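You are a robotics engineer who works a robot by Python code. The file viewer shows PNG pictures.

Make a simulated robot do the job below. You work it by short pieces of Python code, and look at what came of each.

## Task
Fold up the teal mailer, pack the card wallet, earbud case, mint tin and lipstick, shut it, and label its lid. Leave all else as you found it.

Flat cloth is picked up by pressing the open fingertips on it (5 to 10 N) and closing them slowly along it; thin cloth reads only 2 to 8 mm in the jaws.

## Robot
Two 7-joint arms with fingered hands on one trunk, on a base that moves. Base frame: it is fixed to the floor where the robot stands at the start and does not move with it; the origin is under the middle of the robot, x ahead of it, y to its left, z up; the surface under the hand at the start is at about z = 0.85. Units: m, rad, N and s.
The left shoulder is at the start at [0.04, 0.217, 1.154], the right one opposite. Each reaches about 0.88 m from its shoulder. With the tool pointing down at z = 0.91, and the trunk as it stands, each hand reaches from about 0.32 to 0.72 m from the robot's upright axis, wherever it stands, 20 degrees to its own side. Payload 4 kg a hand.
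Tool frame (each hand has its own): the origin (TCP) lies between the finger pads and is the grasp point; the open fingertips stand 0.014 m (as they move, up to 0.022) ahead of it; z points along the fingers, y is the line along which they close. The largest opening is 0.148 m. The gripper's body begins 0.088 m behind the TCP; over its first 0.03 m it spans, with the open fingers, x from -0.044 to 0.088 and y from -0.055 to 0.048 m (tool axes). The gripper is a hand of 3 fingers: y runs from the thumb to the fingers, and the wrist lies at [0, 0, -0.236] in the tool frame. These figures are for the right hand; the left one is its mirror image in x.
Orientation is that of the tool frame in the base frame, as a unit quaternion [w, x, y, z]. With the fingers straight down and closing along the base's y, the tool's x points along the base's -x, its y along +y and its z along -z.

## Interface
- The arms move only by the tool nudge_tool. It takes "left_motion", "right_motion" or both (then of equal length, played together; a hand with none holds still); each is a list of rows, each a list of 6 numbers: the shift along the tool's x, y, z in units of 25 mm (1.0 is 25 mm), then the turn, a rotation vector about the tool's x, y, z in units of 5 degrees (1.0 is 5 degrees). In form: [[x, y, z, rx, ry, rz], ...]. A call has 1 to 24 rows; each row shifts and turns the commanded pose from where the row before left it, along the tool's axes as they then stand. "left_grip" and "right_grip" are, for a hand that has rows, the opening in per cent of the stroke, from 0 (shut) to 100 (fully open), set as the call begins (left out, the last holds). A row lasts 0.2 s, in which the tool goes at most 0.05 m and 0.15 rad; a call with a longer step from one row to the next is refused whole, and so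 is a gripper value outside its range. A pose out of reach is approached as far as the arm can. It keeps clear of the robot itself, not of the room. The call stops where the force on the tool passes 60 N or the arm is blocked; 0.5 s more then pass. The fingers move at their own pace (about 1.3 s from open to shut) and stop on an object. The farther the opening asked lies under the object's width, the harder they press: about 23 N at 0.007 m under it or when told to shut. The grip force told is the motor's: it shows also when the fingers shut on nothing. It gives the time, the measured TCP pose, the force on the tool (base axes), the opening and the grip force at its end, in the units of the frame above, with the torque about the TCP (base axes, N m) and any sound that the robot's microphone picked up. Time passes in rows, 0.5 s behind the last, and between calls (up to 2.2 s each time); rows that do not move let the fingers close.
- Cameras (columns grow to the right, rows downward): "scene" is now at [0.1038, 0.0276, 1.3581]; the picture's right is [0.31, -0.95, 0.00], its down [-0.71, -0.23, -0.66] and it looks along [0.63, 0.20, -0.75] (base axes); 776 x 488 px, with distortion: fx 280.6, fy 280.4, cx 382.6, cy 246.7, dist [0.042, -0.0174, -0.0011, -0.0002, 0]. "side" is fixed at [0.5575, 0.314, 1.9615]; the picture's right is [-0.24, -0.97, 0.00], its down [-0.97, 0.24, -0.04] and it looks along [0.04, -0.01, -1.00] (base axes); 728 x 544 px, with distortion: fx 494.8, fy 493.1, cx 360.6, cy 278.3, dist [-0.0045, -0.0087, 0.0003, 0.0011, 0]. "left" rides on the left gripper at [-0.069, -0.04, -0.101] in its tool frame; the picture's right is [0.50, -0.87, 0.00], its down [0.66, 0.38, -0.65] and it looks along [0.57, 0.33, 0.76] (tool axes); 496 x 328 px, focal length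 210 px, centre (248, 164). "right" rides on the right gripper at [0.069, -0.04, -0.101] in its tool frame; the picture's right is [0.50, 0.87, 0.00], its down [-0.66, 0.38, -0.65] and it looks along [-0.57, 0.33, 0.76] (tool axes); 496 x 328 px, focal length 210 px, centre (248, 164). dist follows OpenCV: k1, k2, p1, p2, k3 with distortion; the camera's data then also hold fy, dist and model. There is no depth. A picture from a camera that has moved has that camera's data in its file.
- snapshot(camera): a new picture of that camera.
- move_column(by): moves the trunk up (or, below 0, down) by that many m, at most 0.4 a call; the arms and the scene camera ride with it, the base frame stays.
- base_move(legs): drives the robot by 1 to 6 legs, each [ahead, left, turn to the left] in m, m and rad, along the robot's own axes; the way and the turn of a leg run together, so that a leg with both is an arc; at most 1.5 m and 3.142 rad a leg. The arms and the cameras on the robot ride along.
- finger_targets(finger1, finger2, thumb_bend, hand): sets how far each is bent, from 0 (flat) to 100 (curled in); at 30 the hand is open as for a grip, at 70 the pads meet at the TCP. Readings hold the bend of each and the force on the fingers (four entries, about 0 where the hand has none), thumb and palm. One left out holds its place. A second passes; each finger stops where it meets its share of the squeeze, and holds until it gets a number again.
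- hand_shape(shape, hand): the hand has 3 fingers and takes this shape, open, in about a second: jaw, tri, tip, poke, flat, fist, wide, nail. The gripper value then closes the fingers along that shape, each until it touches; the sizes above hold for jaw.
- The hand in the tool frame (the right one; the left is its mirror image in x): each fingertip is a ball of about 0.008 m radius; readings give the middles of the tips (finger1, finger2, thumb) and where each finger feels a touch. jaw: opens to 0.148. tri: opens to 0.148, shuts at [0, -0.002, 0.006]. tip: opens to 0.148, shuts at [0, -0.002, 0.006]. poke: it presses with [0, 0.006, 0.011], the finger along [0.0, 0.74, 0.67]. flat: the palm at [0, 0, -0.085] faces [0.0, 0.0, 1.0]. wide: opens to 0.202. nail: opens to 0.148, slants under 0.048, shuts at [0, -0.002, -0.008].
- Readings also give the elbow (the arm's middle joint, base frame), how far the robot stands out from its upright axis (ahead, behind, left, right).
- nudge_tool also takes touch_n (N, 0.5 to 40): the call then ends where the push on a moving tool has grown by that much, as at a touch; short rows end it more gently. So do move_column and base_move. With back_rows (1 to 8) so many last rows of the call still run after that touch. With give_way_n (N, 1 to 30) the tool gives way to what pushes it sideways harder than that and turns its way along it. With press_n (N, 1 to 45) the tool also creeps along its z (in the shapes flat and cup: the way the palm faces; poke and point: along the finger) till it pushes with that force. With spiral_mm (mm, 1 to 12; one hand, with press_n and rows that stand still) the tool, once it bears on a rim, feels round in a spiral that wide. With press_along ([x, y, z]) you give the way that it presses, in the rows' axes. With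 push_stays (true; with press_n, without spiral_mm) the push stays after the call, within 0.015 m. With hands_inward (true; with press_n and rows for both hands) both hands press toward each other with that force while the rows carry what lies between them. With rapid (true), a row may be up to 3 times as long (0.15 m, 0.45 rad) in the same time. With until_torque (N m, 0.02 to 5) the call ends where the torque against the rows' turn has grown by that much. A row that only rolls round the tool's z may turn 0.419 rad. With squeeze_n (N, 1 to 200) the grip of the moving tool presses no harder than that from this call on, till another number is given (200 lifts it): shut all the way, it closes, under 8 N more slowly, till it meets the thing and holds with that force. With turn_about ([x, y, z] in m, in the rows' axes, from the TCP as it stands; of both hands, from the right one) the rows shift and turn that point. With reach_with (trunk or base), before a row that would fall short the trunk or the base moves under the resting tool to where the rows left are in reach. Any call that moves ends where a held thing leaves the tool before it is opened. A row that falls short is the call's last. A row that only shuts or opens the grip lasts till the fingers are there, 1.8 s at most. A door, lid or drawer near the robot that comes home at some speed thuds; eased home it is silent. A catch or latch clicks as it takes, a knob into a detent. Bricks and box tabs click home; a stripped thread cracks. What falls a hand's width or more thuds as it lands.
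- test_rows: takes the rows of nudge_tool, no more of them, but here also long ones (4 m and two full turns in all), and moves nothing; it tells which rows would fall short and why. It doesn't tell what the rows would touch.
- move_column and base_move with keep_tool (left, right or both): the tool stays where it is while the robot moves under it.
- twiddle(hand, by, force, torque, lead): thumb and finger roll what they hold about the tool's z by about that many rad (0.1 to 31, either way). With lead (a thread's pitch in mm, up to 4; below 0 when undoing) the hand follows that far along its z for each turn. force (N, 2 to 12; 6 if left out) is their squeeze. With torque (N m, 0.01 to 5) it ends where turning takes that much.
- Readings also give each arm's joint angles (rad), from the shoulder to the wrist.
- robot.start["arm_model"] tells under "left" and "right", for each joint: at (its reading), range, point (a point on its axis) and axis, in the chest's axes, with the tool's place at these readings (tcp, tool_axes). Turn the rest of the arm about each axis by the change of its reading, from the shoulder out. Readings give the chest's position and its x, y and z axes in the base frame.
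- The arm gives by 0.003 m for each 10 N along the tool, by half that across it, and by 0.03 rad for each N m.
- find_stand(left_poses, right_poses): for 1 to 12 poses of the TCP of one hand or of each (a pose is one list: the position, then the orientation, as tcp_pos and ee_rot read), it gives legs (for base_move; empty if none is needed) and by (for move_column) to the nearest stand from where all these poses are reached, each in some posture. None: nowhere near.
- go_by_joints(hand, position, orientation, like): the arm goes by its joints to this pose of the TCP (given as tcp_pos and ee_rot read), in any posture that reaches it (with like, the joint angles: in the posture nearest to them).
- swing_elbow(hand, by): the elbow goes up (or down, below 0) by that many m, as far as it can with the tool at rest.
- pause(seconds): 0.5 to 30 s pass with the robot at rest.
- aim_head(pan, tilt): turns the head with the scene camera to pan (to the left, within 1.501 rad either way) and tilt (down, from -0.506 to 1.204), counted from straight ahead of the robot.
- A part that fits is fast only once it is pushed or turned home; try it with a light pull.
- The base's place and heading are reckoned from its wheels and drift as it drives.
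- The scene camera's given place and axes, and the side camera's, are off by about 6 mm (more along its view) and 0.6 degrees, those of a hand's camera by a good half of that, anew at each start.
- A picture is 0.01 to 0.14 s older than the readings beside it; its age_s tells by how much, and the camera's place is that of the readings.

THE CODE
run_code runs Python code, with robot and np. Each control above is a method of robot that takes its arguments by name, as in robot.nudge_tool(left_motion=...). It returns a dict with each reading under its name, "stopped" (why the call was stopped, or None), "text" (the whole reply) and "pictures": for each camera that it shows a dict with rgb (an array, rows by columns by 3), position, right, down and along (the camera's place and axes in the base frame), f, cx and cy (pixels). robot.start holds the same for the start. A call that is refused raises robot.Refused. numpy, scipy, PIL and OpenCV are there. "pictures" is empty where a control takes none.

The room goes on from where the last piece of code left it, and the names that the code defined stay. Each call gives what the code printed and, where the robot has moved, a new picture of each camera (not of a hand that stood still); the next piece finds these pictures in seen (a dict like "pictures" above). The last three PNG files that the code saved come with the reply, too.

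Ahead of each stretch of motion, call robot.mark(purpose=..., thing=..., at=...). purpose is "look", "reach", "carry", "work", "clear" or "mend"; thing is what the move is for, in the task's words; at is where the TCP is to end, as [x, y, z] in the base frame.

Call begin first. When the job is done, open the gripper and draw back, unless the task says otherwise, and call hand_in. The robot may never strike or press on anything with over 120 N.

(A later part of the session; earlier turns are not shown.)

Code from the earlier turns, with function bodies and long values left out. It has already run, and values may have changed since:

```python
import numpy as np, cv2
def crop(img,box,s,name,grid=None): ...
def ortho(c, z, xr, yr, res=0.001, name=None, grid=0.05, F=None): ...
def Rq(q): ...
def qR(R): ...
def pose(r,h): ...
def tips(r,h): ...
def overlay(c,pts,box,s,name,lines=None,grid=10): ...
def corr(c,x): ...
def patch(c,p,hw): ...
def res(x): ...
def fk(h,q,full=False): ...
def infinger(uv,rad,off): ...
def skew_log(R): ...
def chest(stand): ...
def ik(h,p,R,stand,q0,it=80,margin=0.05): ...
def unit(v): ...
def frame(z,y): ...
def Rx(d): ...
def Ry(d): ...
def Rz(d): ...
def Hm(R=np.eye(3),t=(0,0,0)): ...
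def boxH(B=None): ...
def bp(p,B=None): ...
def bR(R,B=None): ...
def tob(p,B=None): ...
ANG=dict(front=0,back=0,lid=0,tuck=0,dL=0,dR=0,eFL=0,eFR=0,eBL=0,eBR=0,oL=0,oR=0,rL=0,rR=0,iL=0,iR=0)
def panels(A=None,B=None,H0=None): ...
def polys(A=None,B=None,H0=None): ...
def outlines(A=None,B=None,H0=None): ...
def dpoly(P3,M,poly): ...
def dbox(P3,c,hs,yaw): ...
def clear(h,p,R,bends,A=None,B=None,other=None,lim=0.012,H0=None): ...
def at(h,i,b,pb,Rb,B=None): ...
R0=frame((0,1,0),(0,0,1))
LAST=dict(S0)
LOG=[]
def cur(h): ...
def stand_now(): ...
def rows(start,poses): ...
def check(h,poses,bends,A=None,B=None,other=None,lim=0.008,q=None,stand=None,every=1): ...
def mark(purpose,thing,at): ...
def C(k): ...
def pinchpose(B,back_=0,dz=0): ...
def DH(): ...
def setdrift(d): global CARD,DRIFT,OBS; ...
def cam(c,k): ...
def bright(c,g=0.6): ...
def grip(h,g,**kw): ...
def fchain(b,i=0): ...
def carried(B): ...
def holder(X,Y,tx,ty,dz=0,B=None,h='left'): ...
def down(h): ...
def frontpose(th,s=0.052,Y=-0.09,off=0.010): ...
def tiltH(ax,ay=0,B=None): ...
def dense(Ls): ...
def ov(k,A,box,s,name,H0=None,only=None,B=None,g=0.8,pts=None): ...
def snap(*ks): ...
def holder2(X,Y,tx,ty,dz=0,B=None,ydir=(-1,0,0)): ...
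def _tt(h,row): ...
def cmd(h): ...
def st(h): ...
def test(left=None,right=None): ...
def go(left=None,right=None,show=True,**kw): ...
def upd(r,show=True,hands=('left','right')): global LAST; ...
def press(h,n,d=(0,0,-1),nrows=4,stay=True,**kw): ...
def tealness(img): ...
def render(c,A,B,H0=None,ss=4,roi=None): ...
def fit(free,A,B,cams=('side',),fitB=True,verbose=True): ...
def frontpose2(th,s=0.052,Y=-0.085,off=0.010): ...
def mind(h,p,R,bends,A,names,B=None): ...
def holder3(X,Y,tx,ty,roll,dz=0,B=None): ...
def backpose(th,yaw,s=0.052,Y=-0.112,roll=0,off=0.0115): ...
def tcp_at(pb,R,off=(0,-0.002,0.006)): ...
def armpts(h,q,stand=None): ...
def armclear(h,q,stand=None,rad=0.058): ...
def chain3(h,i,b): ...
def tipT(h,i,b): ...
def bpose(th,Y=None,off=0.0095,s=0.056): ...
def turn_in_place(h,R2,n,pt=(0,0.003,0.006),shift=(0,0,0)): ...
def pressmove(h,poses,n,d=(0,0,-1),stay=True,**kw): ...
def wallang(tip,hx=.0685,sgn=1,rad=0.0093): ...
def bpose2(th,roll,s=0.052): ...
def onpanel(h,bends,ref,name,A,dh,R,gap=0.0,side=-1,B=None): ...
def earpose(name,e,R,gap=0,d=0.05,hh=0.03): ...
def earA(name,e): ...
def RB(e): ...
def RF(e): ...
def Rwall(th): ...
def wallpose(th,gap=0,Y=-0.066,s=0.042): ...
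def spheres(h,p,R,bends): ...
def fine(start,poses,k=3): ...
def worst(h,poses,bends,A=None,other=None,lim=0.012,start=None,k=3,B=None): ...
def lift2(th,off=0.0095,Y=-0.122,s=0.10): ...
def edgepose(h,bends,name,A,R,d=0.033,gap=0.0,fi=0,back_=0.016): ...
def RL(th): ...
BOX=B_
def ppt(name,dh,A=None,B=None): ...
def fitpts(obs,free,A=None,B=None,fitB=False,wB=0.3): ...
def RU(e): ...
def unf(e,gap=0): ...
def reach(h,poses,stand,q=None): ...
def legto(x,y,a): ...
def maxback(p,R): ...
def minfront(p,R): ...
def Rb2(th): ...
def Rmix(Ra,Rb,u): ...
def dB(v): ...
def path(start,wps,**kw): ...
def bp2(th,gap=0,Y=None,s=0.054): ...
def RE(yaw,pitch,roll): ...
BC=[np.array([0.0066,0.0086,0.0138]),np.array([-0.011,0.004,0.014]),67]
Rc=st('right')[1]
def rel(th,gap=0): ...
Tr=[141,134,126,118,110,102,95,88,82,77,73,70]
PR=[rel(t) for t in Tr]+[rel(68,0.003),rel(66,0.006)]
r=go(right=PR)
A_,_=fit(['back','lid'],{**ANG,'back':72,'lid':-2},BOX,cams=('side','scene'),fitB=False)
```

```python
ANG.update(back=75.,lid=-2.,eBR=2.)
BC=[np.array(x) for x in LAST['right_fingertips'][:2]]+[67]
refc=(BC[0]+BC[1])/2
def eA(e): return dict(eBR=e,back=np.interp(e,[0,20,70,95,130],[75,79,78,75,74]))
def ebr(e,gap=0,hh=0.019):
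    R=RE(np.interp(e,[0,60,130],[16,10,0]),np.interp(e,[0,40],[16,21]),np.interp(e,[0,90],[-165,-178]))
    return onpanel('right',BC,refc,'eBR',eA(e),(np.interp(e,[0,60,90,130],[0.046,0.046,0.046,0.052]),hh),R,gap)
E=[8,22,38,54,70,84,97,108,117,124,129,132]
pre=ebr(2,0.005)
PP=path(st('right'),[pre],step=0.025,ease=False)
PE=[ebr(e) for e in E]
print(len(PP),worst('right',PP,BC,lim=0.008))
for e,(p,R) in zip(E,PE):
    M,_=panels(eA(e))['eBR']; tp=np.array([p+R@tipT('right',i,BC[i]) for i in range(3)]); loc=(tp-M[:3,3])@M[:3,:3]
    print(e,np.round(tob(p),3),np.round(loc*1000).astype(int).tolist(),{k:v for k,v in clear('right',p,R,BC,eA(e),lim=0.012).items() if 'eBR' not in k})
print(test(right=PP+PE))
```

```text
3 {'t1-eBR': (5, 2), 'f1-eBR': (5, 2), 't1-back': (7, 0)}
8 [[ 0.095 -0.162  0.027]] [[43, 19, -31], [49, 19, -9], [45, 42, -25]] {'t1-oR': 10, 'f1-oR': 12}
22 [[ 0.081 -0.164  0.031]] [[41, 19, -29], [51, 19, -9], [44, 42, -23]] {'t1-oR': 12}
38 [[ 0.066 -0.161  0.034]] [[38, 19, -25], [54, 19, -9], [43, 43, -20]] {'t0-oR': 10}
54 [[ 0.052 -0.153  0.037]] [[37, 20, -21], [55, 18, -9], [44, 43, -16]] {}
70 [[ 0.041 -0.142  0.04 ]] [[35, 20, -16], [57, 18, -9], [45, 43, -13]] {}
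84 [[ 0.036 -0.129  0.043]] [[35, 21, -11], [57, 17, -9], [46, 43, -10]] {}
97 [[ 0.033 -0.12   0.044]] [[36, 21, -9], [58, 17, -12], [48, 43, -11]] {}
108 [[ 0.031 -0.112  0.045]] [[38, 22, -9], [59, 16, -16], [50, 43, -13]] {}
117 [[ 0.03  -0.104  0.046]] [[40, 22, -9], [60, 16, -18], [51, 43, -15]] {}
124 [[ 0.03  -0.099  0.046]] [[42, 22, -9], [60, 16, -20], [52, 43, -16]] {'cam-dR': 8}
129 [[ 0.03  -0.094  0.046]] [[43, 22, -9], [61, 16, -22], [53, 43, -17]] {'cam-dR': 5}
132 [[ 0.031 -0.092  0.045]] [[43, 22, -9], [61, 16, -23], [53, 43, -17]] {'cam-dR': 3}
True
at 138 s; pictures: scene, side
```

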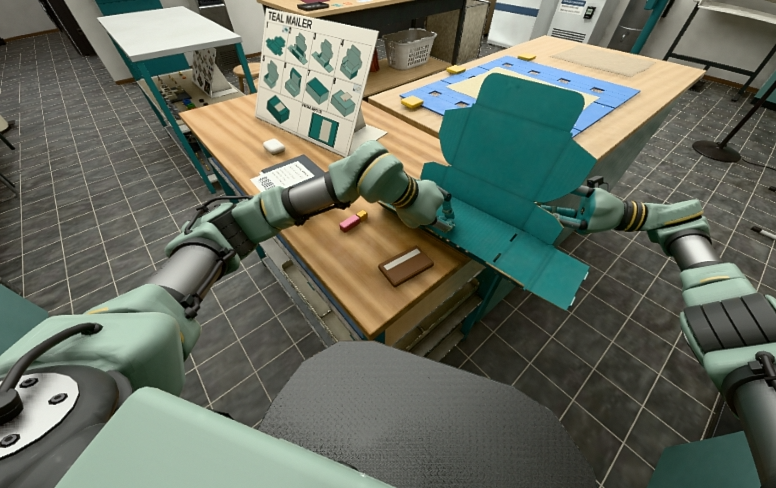

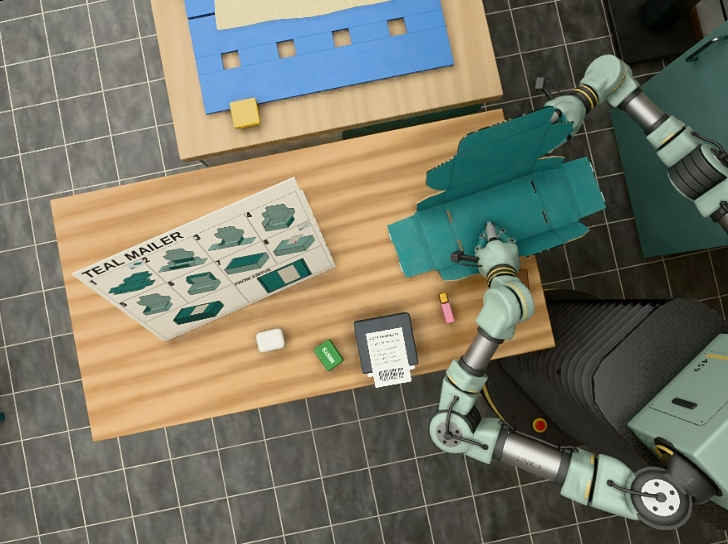

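```python
def ebr(e,gap=0,hh=0.018):
    R=RE(np.interp(e,[0,60,130],[16,8,-6]),np.interp(e,[0,40],[16,19]),np.interp(e,[0,90],[-165,-171]))
    return onpanel('right',BC,refc,'eBR',eA(e),(np.interp(e,[0,60,90,130],[0.046,0.046,0.046,0.052]),hh),R,gap)
E=[8,22,38,54,70,84,97,107,115]
PE=[ebr(e) for e in E]
for e in (8,38,97,115,124,132):
    p,R=ebr(e); M,_=panels(eA(e))['eBR']; tp=np.array([p+R@tipT('right',i,BC[i]) for i in range(3)]); loc=(tp-M[:3,3])@M[:3,:3]
    print(e,np.round(loc*1000).astype(int).tolist(),{k:v for k,v in clear('right',p,R,BC,eA(e),lim=0.014).items() if 'eBR' not in k})
PP=path(st('right'),[ebr(2,0.005)],step=0.025,ease=False)
mark('work','teal mailer: right back ear',ebr(132)[0])
r=go(right=PP+PE)
print(r['right_fingertips'])
snap('scene','side','left','right')
A_,_=fit(['back'],{**ANG,'eBR':112},BOX,cams=('side','scene'),fitB=False)
ov('scene',A_,(400,120,660,320),4,'s.png')
ov('left',A_,(250,60,496,300),4,'l.png')
ov('right',A_,(0,0,496,328),2,'r.png')
```

```text
8 [[43, 18, -31], [49, 18, -9], [45, 41, -25]] {'t1-oR': 9, 'f1-oR': 11, 'f1-rR': 14}
38 [[39, 18, -26], [53, 18, -9], [43, 41, -21]] {'t0-oR': 9, 'f0-oR': 10, 't1-oR': 14}
97 [[36, 19, -9], [58, 17, -10], [45, 42, -11]] {}
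115 [[39, 19, -9], [60, 17, -15], [48, 42, -13]] {}
124 [[41, 19, -9], [61, 17, -18], [49, 42, -15]] {}
132 [[42, 19, -9], [62, 17, -20], [50, 42, -16]] {}
t 140.8 stopped: None
  ( left [0.641, -0.0181, 0.8648] F [-3.6, 3.2, 26.6] )
  right p [0.7064, -0.1483, 0.8927] F [0.1, -1.3, -0.5] T [0.01, 0.03, 0.01] gap 0.0099 bend [63.0, 61.0, 67.0] ff [0.9, 0.0, 0.0, 0.0, 0.0, 0.0] q [ 0.73  0.79 -0.68  1.84 -1.75  0.9  -0.64]
   right miss mm [-0.9 -1.1 -1.7] deg [-0.1 -0.1 -0.3] elbow [0.5925, -0.6139, 0.896]
[[0.0066, 0.0086, 0.0138], [-0.0156, 0.008, 0.0149], [0.0002, -0.0132, 0.0067]]
box [ 0.6673 -0.0445  5.4845] {'front': 57.0, 'back': 74.2, 'lid': -2.0, 'tuck': 0.0, 'dL': 0.0, 'dR': 0.0, 'eFL': 0.0, 'eFR': 0.0, 'eBL': 0.0, 'eBR': 112.0, 'oL': 0.0, 'oR': 0.0, 'rL': 0.0, 'rR': 0.0, 'iL': 0.0, 'iR': 0.0}
at 141 s; pictures: scene, right, side, s.png, l.png, r.png
```

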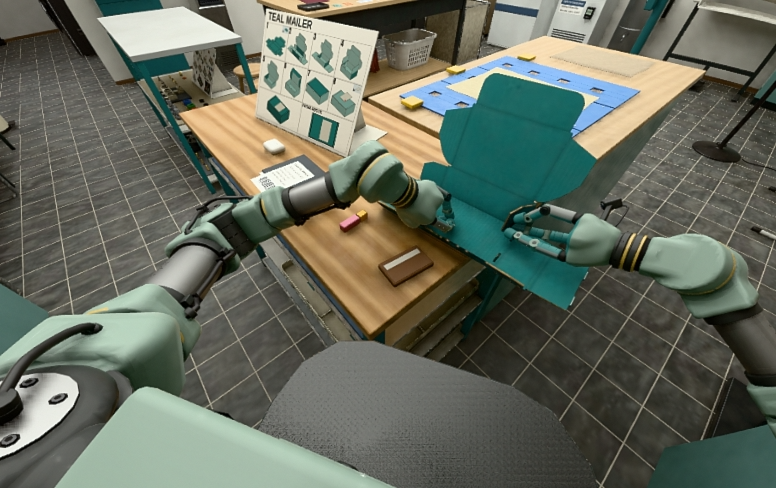

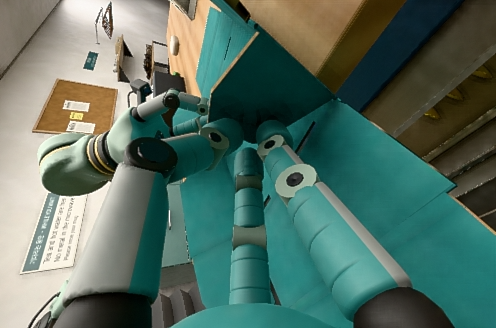

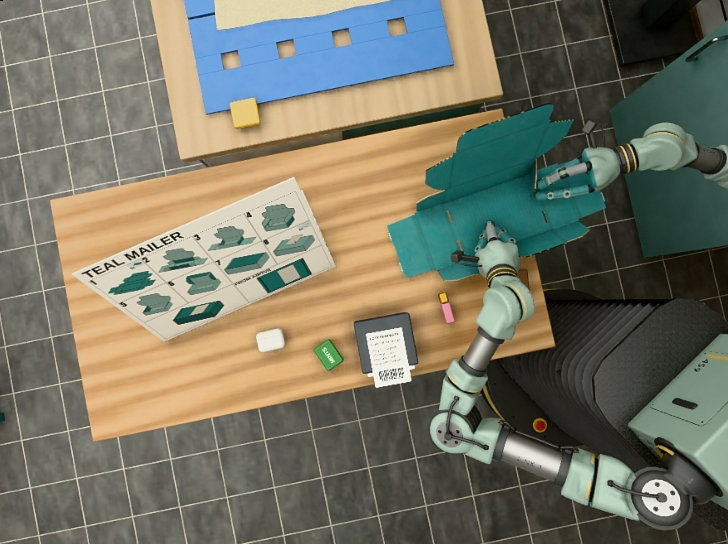

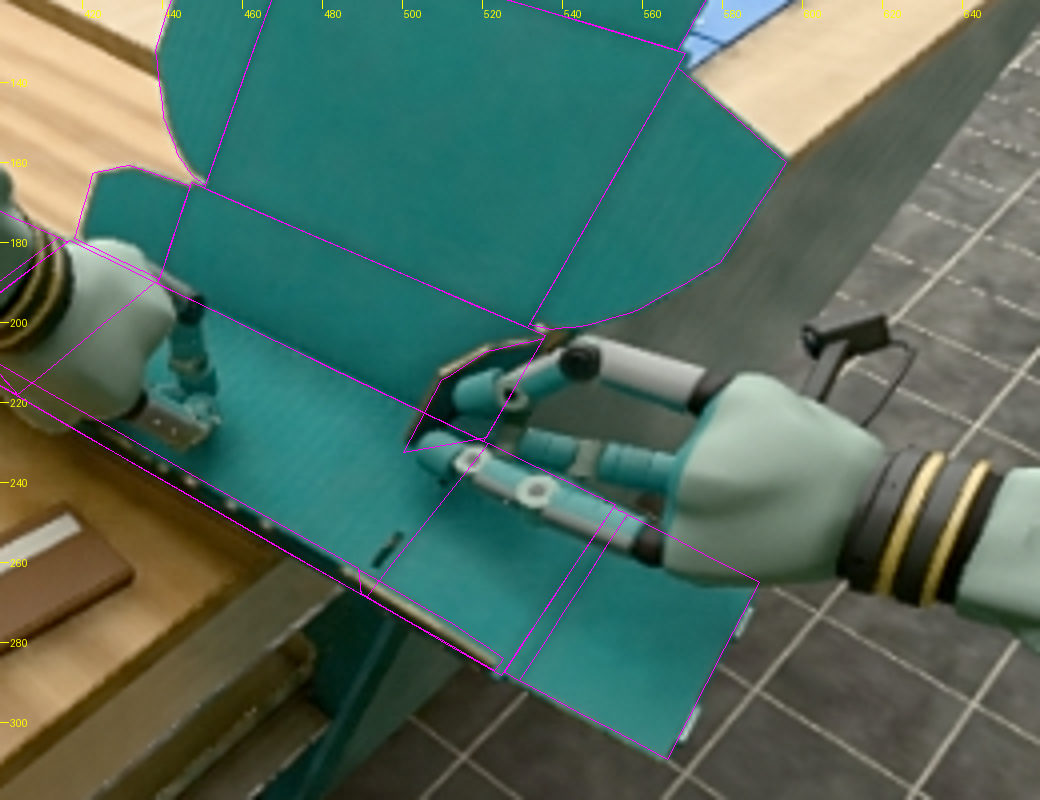

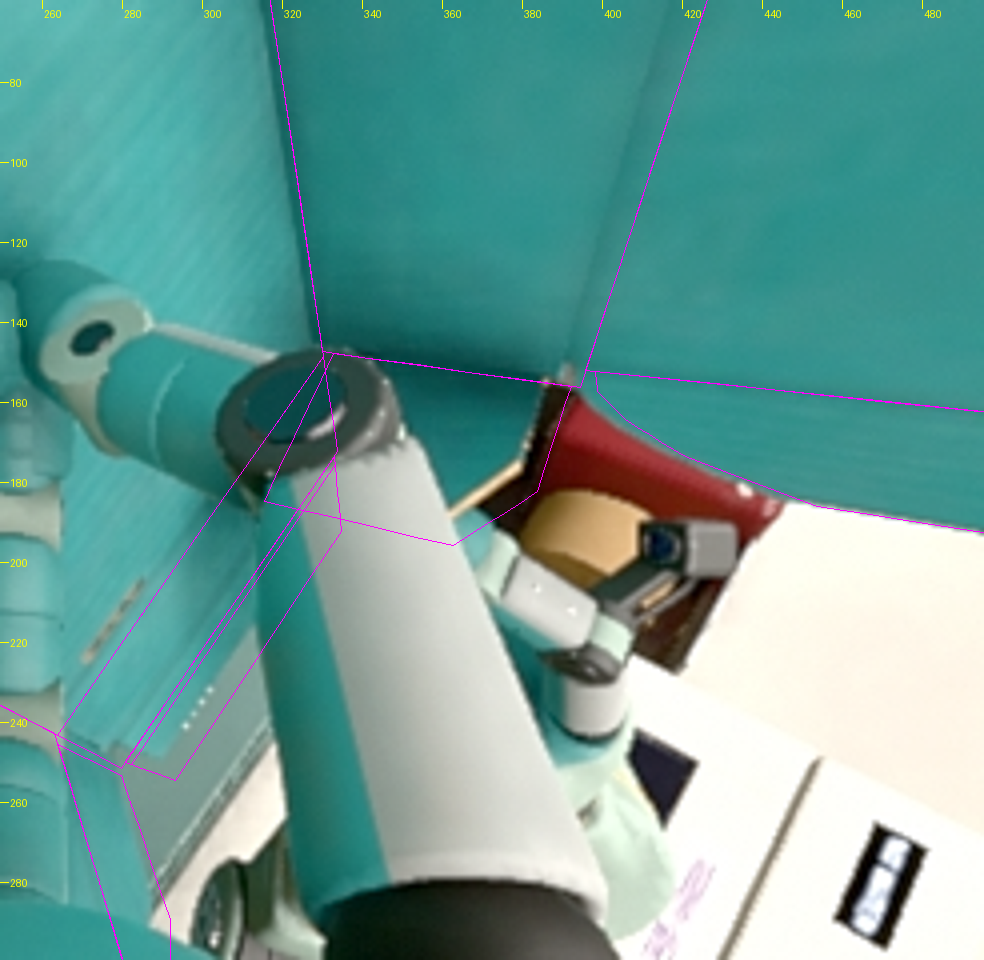

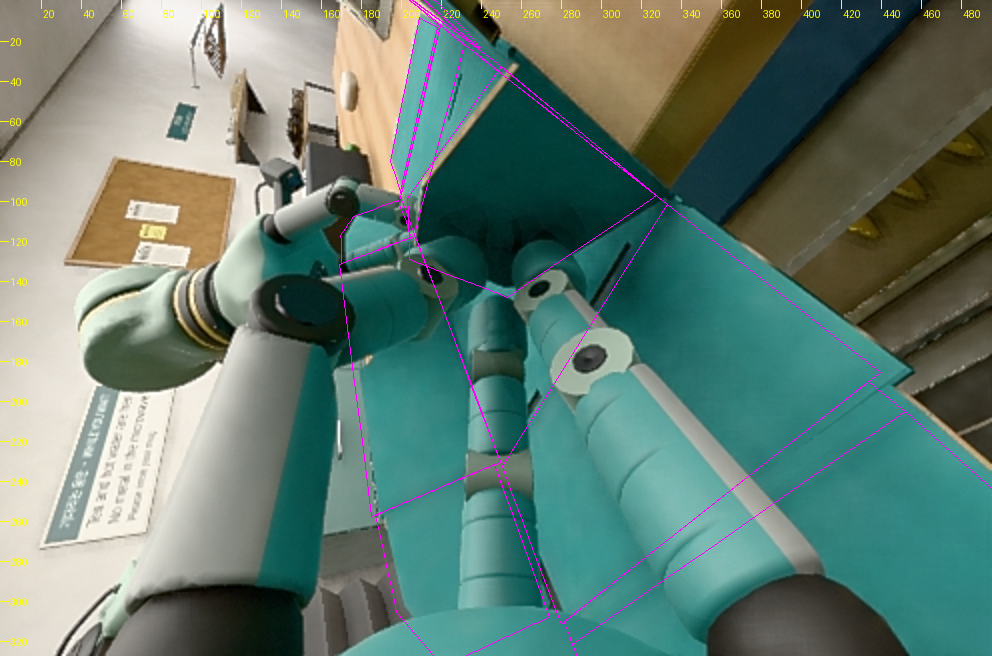

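```python
PE=[ebr(e) for e in (121,126,130,133,135)]
r=go(right=PE)
print(r['right_fingertips'])
snap('scene','side','left','right')
A_,_=fit(['back'],{**ANG,'eBR':132},BOX,cams=('side','scene'),fitB=False)
ov('scene',A_,(400,120,660,320),4,'s.png')
ov('right',A_,(100,0,400,200),3.4,'r.png')
```

```text
t 142.2 stopped: None
  ( left [0.641, -0.0181, 0.8648] F [-2.3, 2.3, 26.9] )
  right p [0.7078, -0.1315, 0.8943] F [-0.3, -0.3, 0.6] T [-0.01, 0.0, -0.05] gap 0.0098 bend [63.0, 61.0, 67.0] ff [0.8, 0.0, 0.0, 0.0, 0.0, 0.0] q [ 0.74  0.75 -0.7   1.86 -1.88  0.86 -0.49]
   right miss mm [-0.2 -0.3  0.3] deg [-0.2 -0.1 -0.3] elbow [0.5995, -0.5996, 0.8916]
[[0.0066, 0.0086, 0.0138], [-0.0156, 0.008, 0.0149], [0.0002, -0.0132, 0.0067]]
box [ 0.6673 -0.0445  5.4845] {'front': 57.0, 'back': 72.0, 'lid': -2.0, 'tuck': 0.0, 'dL': 0.0, 'dR': 0.0, 'eFL': 0.0, 'eFR': 0.0, 'eBL': 0.0, 'eBR': 132.0, 'oL': 0.0, 'oR': 0.0, 'rL': 0.0, 'rR': 0.0, 'iL': 0.0, 'iR': 0.0}
at 142 s; pictures: scene, right, side, s.png, r.png
```

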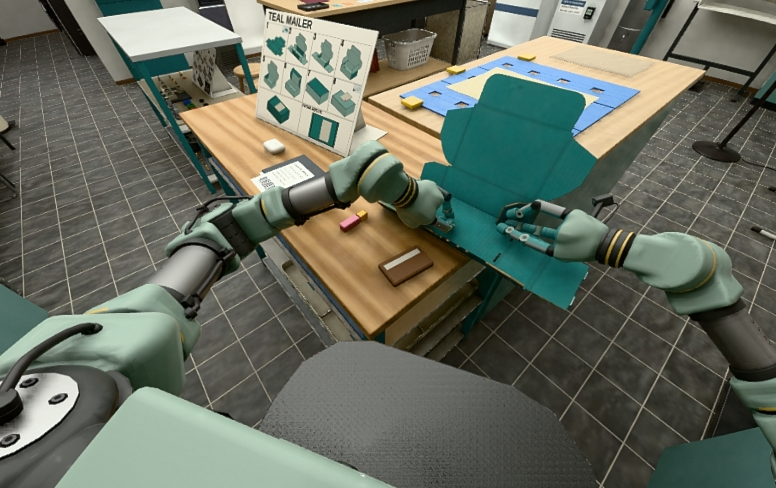

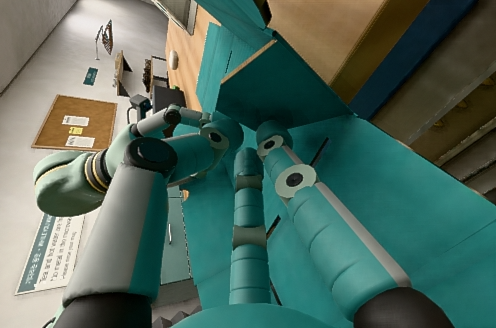

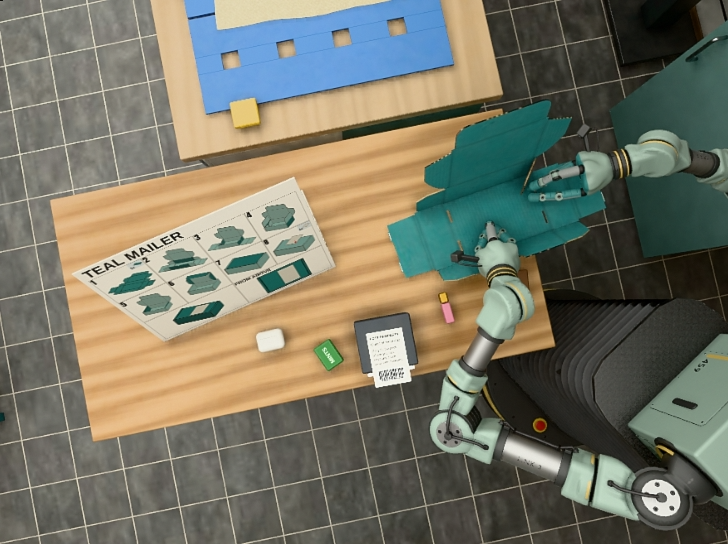

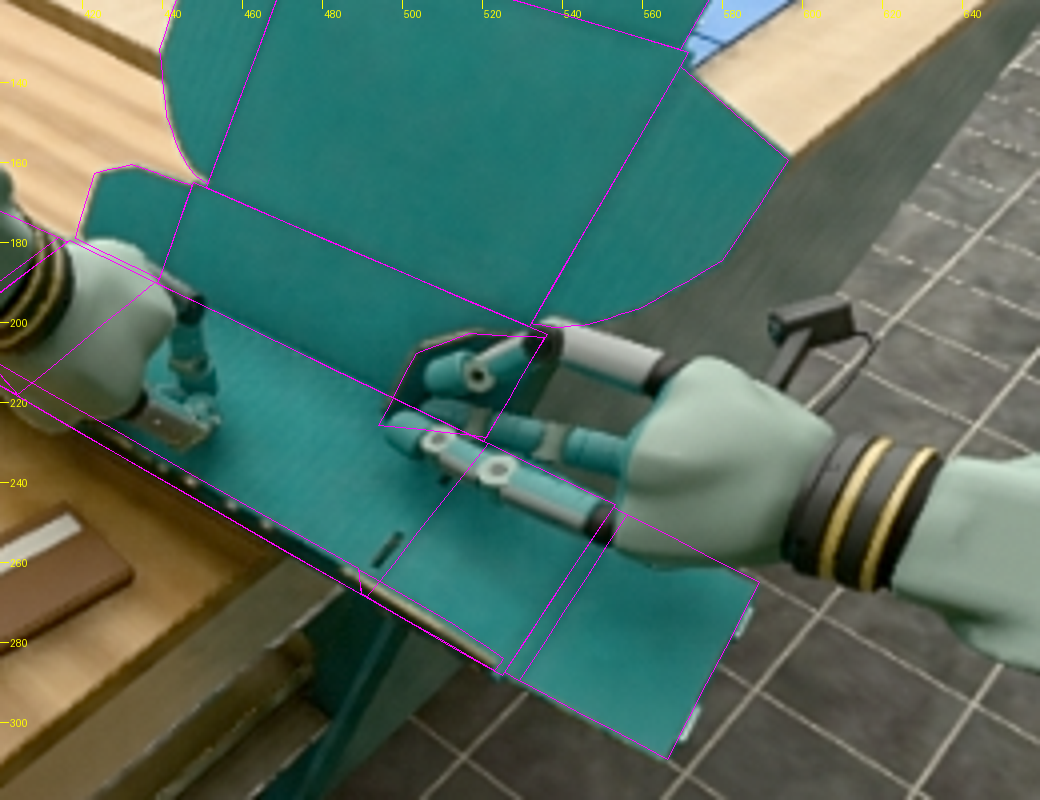

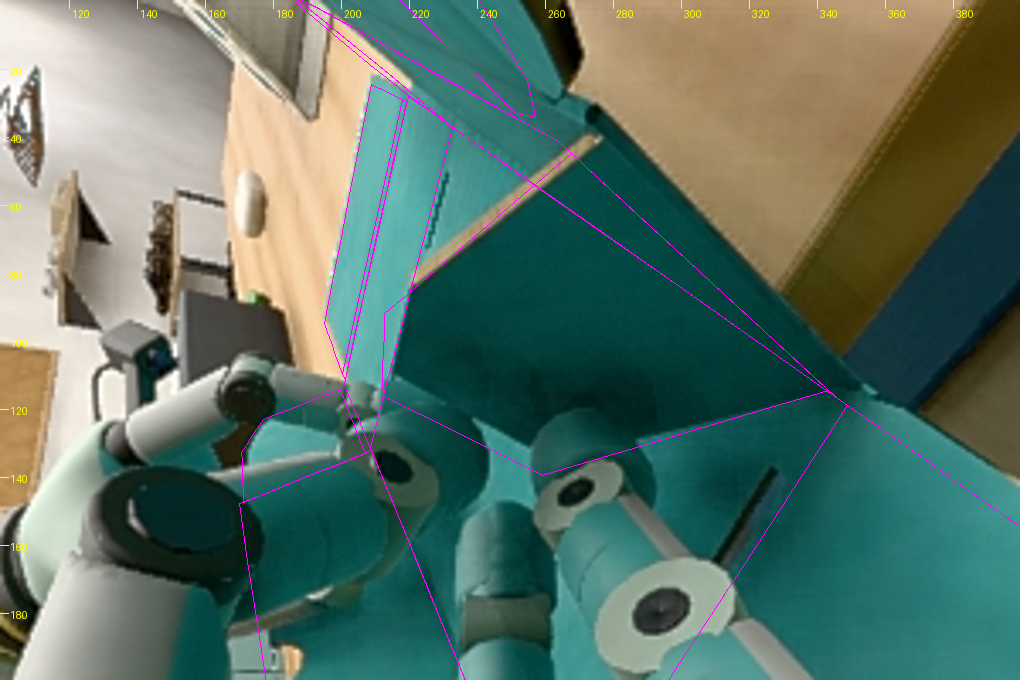

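```python
ANG.update(back=73.)
print(np.round(bR(np.eye(3)).T@panels()['front'][0][:3,:3],2))
def RFw(th): return RE(np.interp(th,[57,90,135],[-24,-22,-12]),np.interp(th,[57,90,135],[6,12,24]),np.interp(th,[57,135],[-171,-185]))
def fw(th,gap=0):
    return onpanel('right',BC,BC[0],'front',dict(front=th),(np.interp(th,[57,90,112],[0.033,0.040,0.053]),0.083),RFw(th),gap)
hl=holder3(0.016,0.045,6,20,0); oth=('left',*hl,[70]*3)
print('holder',clear('left',*hl,[70]*3,dict(front=137,eBR=75),lim=0.02))
q,e=ik('left',*hl,stand_now(),np.array(LAST['left_joint angles'])); print(np.round(q,2),e,armclear('left',q))
q=np.array(LAST['right_joint angles'])
for th in (57,70,85,100,120,135,150):
    p,R=fw(th); A=dict(front=th,eBR=72); M,_=panels(A)['front']; tp=np.array([p+R@tipT('right',i,BC[i]) for i in range(3)]); loc=(tp-M[:3,3])@M[:3,:3]
    q,e=ik('right',p,R,stand_now(),q)
    print(th,np.round(tob(p),3),round(e,3),np.round(q,2),np.round(loc*1000).astype(int).tolist(),{k:v for k,v in clear('right',p,R,BC,A,other=oth,lim=0.012).items() if 'front' not in k})
```

```text
[[-0.54 -0.    0.84]
 [ 0.   -1.   -0.  ]
 [ 0.84  0.    0.54]]
holder {'t0-base': 1, 't0-table': 3, 'f0-base': 4, 't2-base': 4, 'f0-front': 4, 't1-base': 5, 'f1-front': 5, 't2-table': 6, 'f0-eFL': 7, 'f0-table': 7, 't1-table': 7, 'f2-base': 11, 'f1-base': 12, 'f2-table': 14, 'f1-table': 15}
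[ 1.45  0.28 -1.28  1.07 -2.09  1.84 -0.29] 0.00024982576712676073 (array([0.373, 0.123, 1.05 ]), {'table': 141, 'printer': 101, 'label': 111, 'card': 240})
57 [[-0.112 -0.093  0.03 ]] 0.0 [ 0.01  0.27 -0.28  2.45 -2.81  1.06 -0.3 ] [[33, 83, -18], [47, 73, -32], [56, 87, -10]] {'f2-eFR': 1, 't2-eFR': 11}
70 [[-0.102 -0.092  0.041]] 0.0 [ 0.07  0.17 -0.18  2.46 -2.81  1.29 -0.48] [[36, 83, -12], [45, 73, -30], [60, 86, -9]] {'f2-eFR': 4, 'f0-eFR': 6, 't2-eFR': 12}
85 [[-0.091 -0.092  0.05 ]] 0.002 [ 0.16  0.25 -0.21  2.45 -2.81  1.35 -0.45] [[39, 83, -9], [43, 73, -29], [63, 85, -13]] {'f0-eFR': 3, 'f2-eFR': 11}
100 [[-0.079 -0.091  0.06 ]] 0.0 [ 0.28  0.31 -0.23  2.43 -2.8   1.46 -0.46] [[46, 83, -9], [43, 74, -30], [68, 83, -20]] {'f0-eFR': 3}
120 [[-0.059 -0.091  0.064]] 0.0 [ 0.42  0.4  -0.26  2.33 -2.67  1.52 -0.53] [[53, 83, -9], [42, 76, -27], [70, 81, -27]] {'f0-eFR': 3}
135 [[-0.047 -0.091  0.058]] 0.0 [ 0.49  0.45 -0.29  2.25 -2.58  1.54 -0.62] [[53, 83, -9], [37, 78, -23], [63, 80, -31]] {'f0-eFR': 4}
150 [[-0.036 -0.091  0.048]] 0.0 [ 0.48  0.45 -0.29  2.2  -2.55  1.51 -0.66] [[53, 83, -9], [33, 78, -19], [57, 80, -33]] {'f0-eFR': 6}
at 142 s; pictures: none, as the robot has not moved
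```

```python
def ebr2(e,gap=0,d=0.052):
    R=RE(np.interp(e,[60,130],[-4,-6]),19,-171)
    return onpanel('right',BC,refc,'eBR',dict(eBR=e,back=73),(d,0.017),R,gap)
PE=[ebr2(e) for e in (130,120,108,95,84,74)]+[ebr2(66,0.002),ebr2(60,0.008)]
print(worst('right',PE,BC,dict(eBR=140),lim=0.008),test(right=PE))
mark('clear','teal mailer: right back ear',PE[-1][0])
r=go(right=PE)
pt=np.array([0,-0.002,0.005])
pm,Rm_=cur('left'); sh=(hl[0]+hl[1]@pt)-(pm+Rm_@pt); sh[2]=0
p_,R_=st('left'); c=p_+R_@pt; n=8
us=np.array([.1,.25,.42,.58,.73,.86,.95,1]); ut=np.array([0,0.02,.12,.3,.52,.74,.92,1])
PL=[(c+sh*b-Rmix(R_,hl[1],a)@pt,Rmix(R_,hl[1],a)) for a,b in zip(us,ut)]
print(test(left=PL))
mark('work','teal mailer: hold the base down',hl[0])
r=pressmove('left',PL,14)
r=press('left',22,nrows=2)
print(np.round(tob(cur('left')[0]),4),np.round(tob(hl[0]),4))
snap('scene','side','left','right')
A_,B_=fit(['back','front'],{**ANG,'eBR':75,'front':62},BOX,cams=('side','scene'),fitB=True)
ov('scene',A_,(330,60,660,320),3.3,'s.png',B=B_)
ov('right',A_,(0,0,496,328),2.2,'r.png',B=B_)
ov('left',A_,(0,0,496,328),2.2,'l.png',B=B_)
```

```text
{'t0-eBR': (5, 0)} True
t 144.3 stopped: None
  ( left [0.641, -0.0181, 0.8648] F [-3.4, 3.2, 26.8] )
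  right p [0.7299, -0.2019, 0.8909] F [0.1, 0.4, 0.3] T [0.02, -0.02, 0.01] gap 0.0095 bend [63.0, 61.0, 67.0] ff [0.0, 0.1, 0.1, 0.0, 0.1, 0.0] q [ 0.66  0.89 -0.6   1.8  -1.58  0.93 -0.82]
   right miss mm [0.2 0.5 1.5] deg [-0.1 -0.2  0.1] elbow [0.5809, -0.6512, 0.9076]
True
t 146.5 stopped: None
  left p [0.6734, -0.0047, 0.867] F [-9.0, -8.0, 30.0] T [-0.22, -0.04, -0.07] gap 0.0 bend [72.0, 70.0, 71.0] ff [0.0, 0.0, 0.0, 0.1, 51.6, 0.0] q [ 1.43  0.28 -1.24  1.11 -2.11  1.85 -0.29]
  ( right [0.728, -0.2041, 0.8899] F [-0.2, 0.2, -0.4] )
   left miss mm [-5.4 -5.6 18. ] deg [-0.9 -0.7 -0.6] elbow [0.3687, 0.1223, 1.0403]
t 147.2 stopped: None
  left p [0.6751, -0.0039, 0.867] F [-6.4, -6.0, 25.6] T [-0.15, -0.07, -0.06] gap 0.0 bend [72.0, 70.0, 71.0] ff [0.0, 0.0, 0.0, 0.0, 0.0, 0.0] q [ 1.43  0.28 -1.25  1.1  -2.11  1.85 -0.29]
  ( right [0.7308, -0.202, 0.8893] F [0.2, 0.2, 0.0] )
[[0.0117 0.0397 0.016 ]] [[0.0151 0.0469 0.0182]]
box [ 0.676  -0.0387  4.3665] {'front': 61.4, 'back': 70.8, 'lid': -2.0, 'tuck': 0.0, 'dL': 0.0, 'dR': 0.0, 'eFL': 0.0, 'eFR': 0.0, 'eBL': 0.0, 'eBR': 75.0, 'oL': 0.0, 'oR': 0.0, 'rL': 0.0, 'rR': 0.0, 'iL': 0.0, 'iR': 0.0}
at 147 s; pictures: scene, right, left, side, s.png, r.png, l.png
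```

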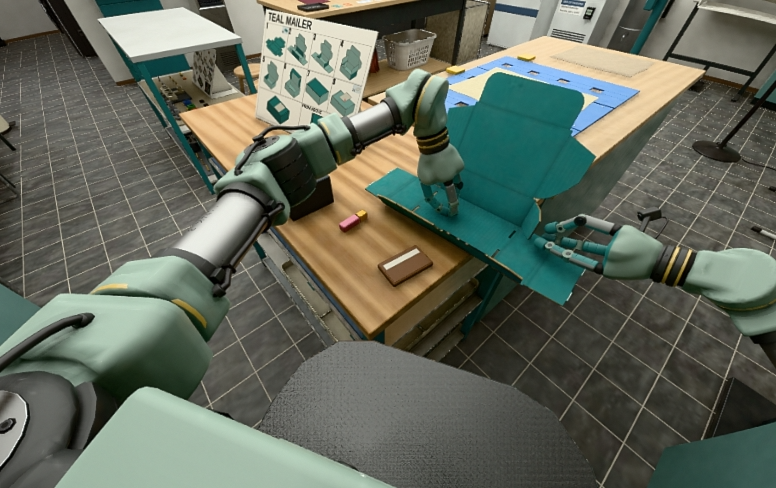

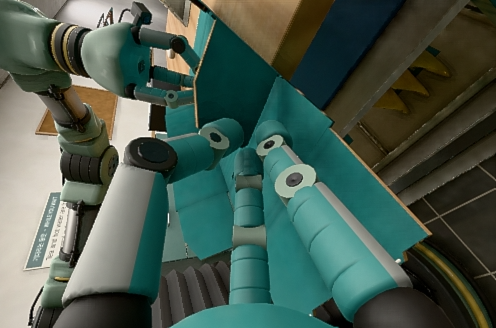

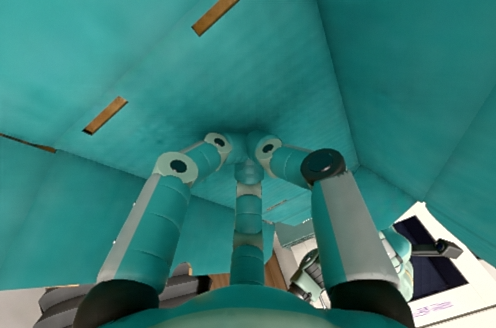

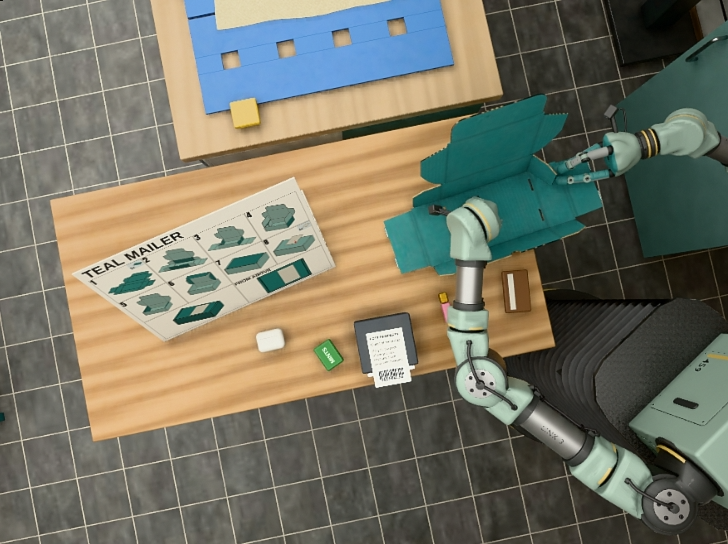

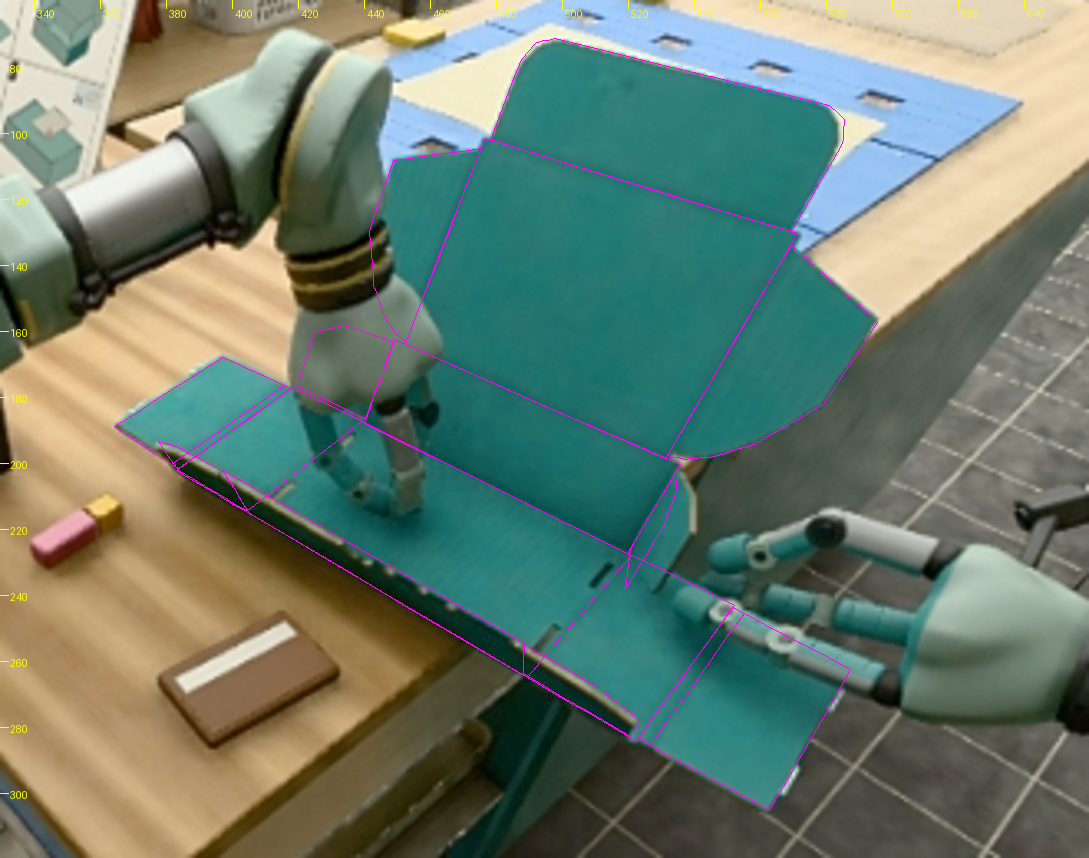

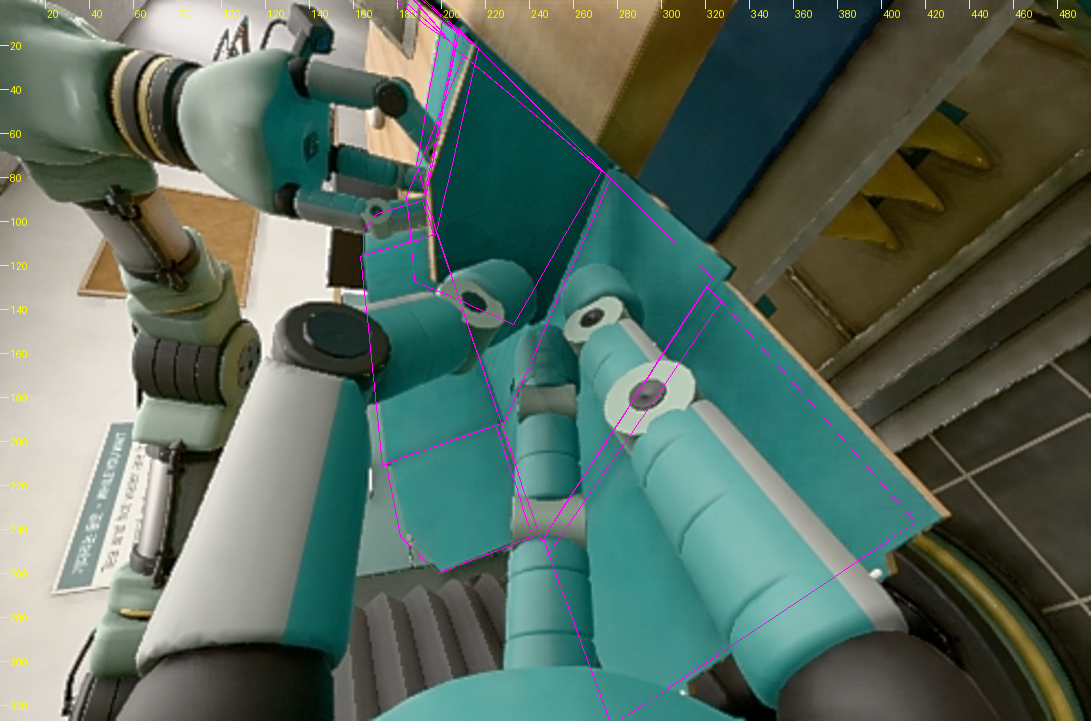

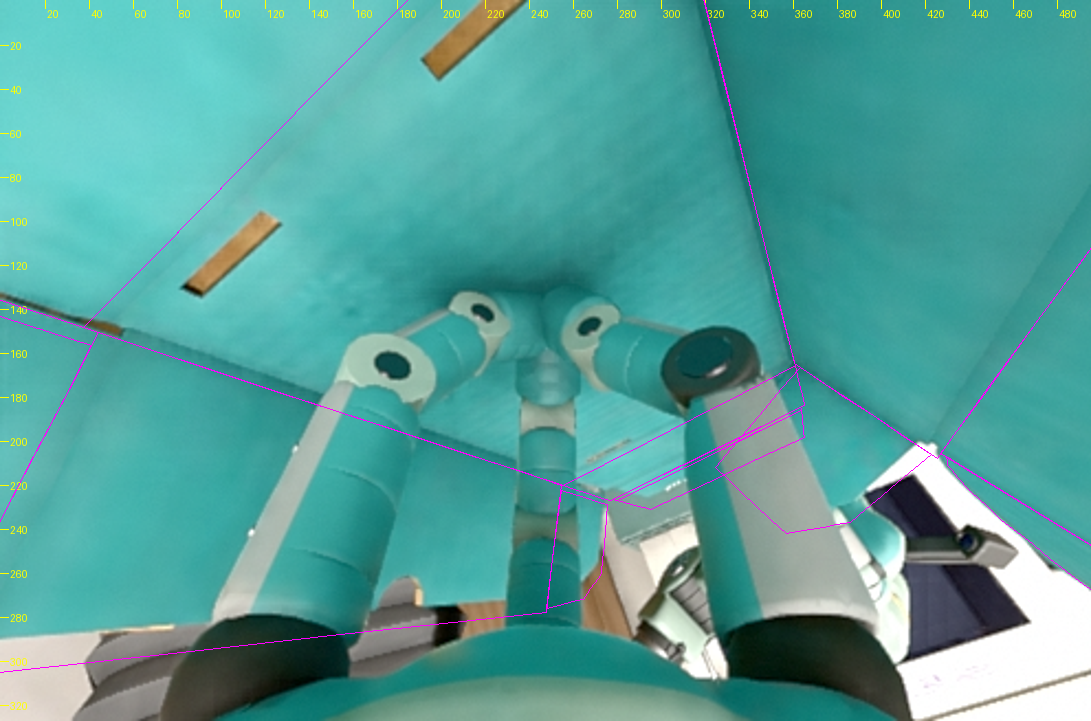

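```python
BOX[:]=B_; ANG.update(front=60.,back=71.,eBR=60.)
print(worst('right',[(st('right')[0]+[0,0,0.1],st('right')[1])],BC,k=8,lim=0.015))
mark('reach','teal mailer: front wall',fw(55,0.006)[0])
r=upd(robot.move_column(by=0.10,keep_tool='left'))
hl=holder3(0.019,0.045,5,20,0)
pm,Rm_=cur('left'); p_,R_=st('left'); sh=(hl[0]+hl[1]@pt)-(p_+R_@pt); sh[2]=0; print(sh)
mark('work','teal mailer: hold the base down',hl[0])
r=pressmove('left',turn_in_place('left',hl[1],3,pt=pt,shift=sh),20)
snap('scene','side','left','right')
A_,B_=fit(['back','front'],ANG,BOX,cams=('side','scene'),fitB=True)
print(np.round(tob(cur('left')[0],B_),4),clear('left',*cur('left'),[70]*3,dict(front=136),B=B_,lim=0.012))
ov('scene',A_,(330,100,660,360),3.3,'s.png',B=B_)
ov('side',A_,(370,80,640,340),4,'d.png',B=B_)
```

```text
{'t1-eBR': (8, 0), 'f1-eBR': (14, 0)}
t 149.5 stopped: None
  left p [0.6754, -0.0038, 0.867] F [-7.7, -4.4, 23.4] T [-0.12, -0.07, -0.05] gap 0.0 bend [72.0, 70.0, 71.0] ff [0.0, 0.0, 0.1, 0.0, 0.0, 0.0] q [ 1.27  0.26 -1.25  1.05 -2.14  1.7  -0.3 ]
  right p [0.7284, -0.2034, 0.9895] F [0.3, 0.2, 0.5] T [0.02, -0.03, 0.01] gap 0.0095 bend [63.0, 61.0, 67.0] ff [0.0, 0.0, 0.0, 0.0, 0.1, 0.1] q [ 0.66  0.88 -0.58  1.81 -1.6   0.94 -0.82]
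[0.015  0.0087 0.    ]
t 150.8 stopped: None
  left p [0.6898, 0.0061, 0.8673] F [-6.5, -3.8, 20.5] T [-0.08, -0.06, -0.02] gap 0.0 bend [72.0, 70.0, 71.0] ff [0.1, 0.0, 0.0, 0.0, 0.1, 0.0] q [ 1.31  0.2  -1.27  0.87 -2.11  1.72 -0.43]
  ( right [0.7283, -0.2036, 0.9899] F [-0.8, 1.1, 0.2] )
   left miss mm [-0.8 -3.3 12.8] deg [-0.4 -0.4 -0.4] elbow [0.3833, 0.095, 1.0916]
box [ 0.6898 -0.0297  3.6753] {'front': 60.9, 'back': 70.9, 'lid': -2.0, 'tuck': 0.0, 'dL': 0.0, 'dR': 0.0, 'eFL': 0.0, 'eFR': 0.0, 'eBL': 0.0, 'eBR': 60.0, 'oL': 0.0, 'oR': 0.0, 'rL': 0.0, 'rR': 0.0, 'iL': 0.0, 'iR': 0.0}
[[0.0023 0.0357 0.0163]] {'f0-front': -8, 'f1-front': -6, 't0-base': -1, 't0-table': 1, 't2-base': 2, 'f0-base': 3, 't1-base': 3, 't2-table': 4, 't1-table': 5, 'f0-table': 5, 'f0-eFL': 6, 'f2-base': 9, 'f1-base': 11, 'f2-table': 12}
at 151 s; pictures: scene, right, left, side, s.png, d.png
```

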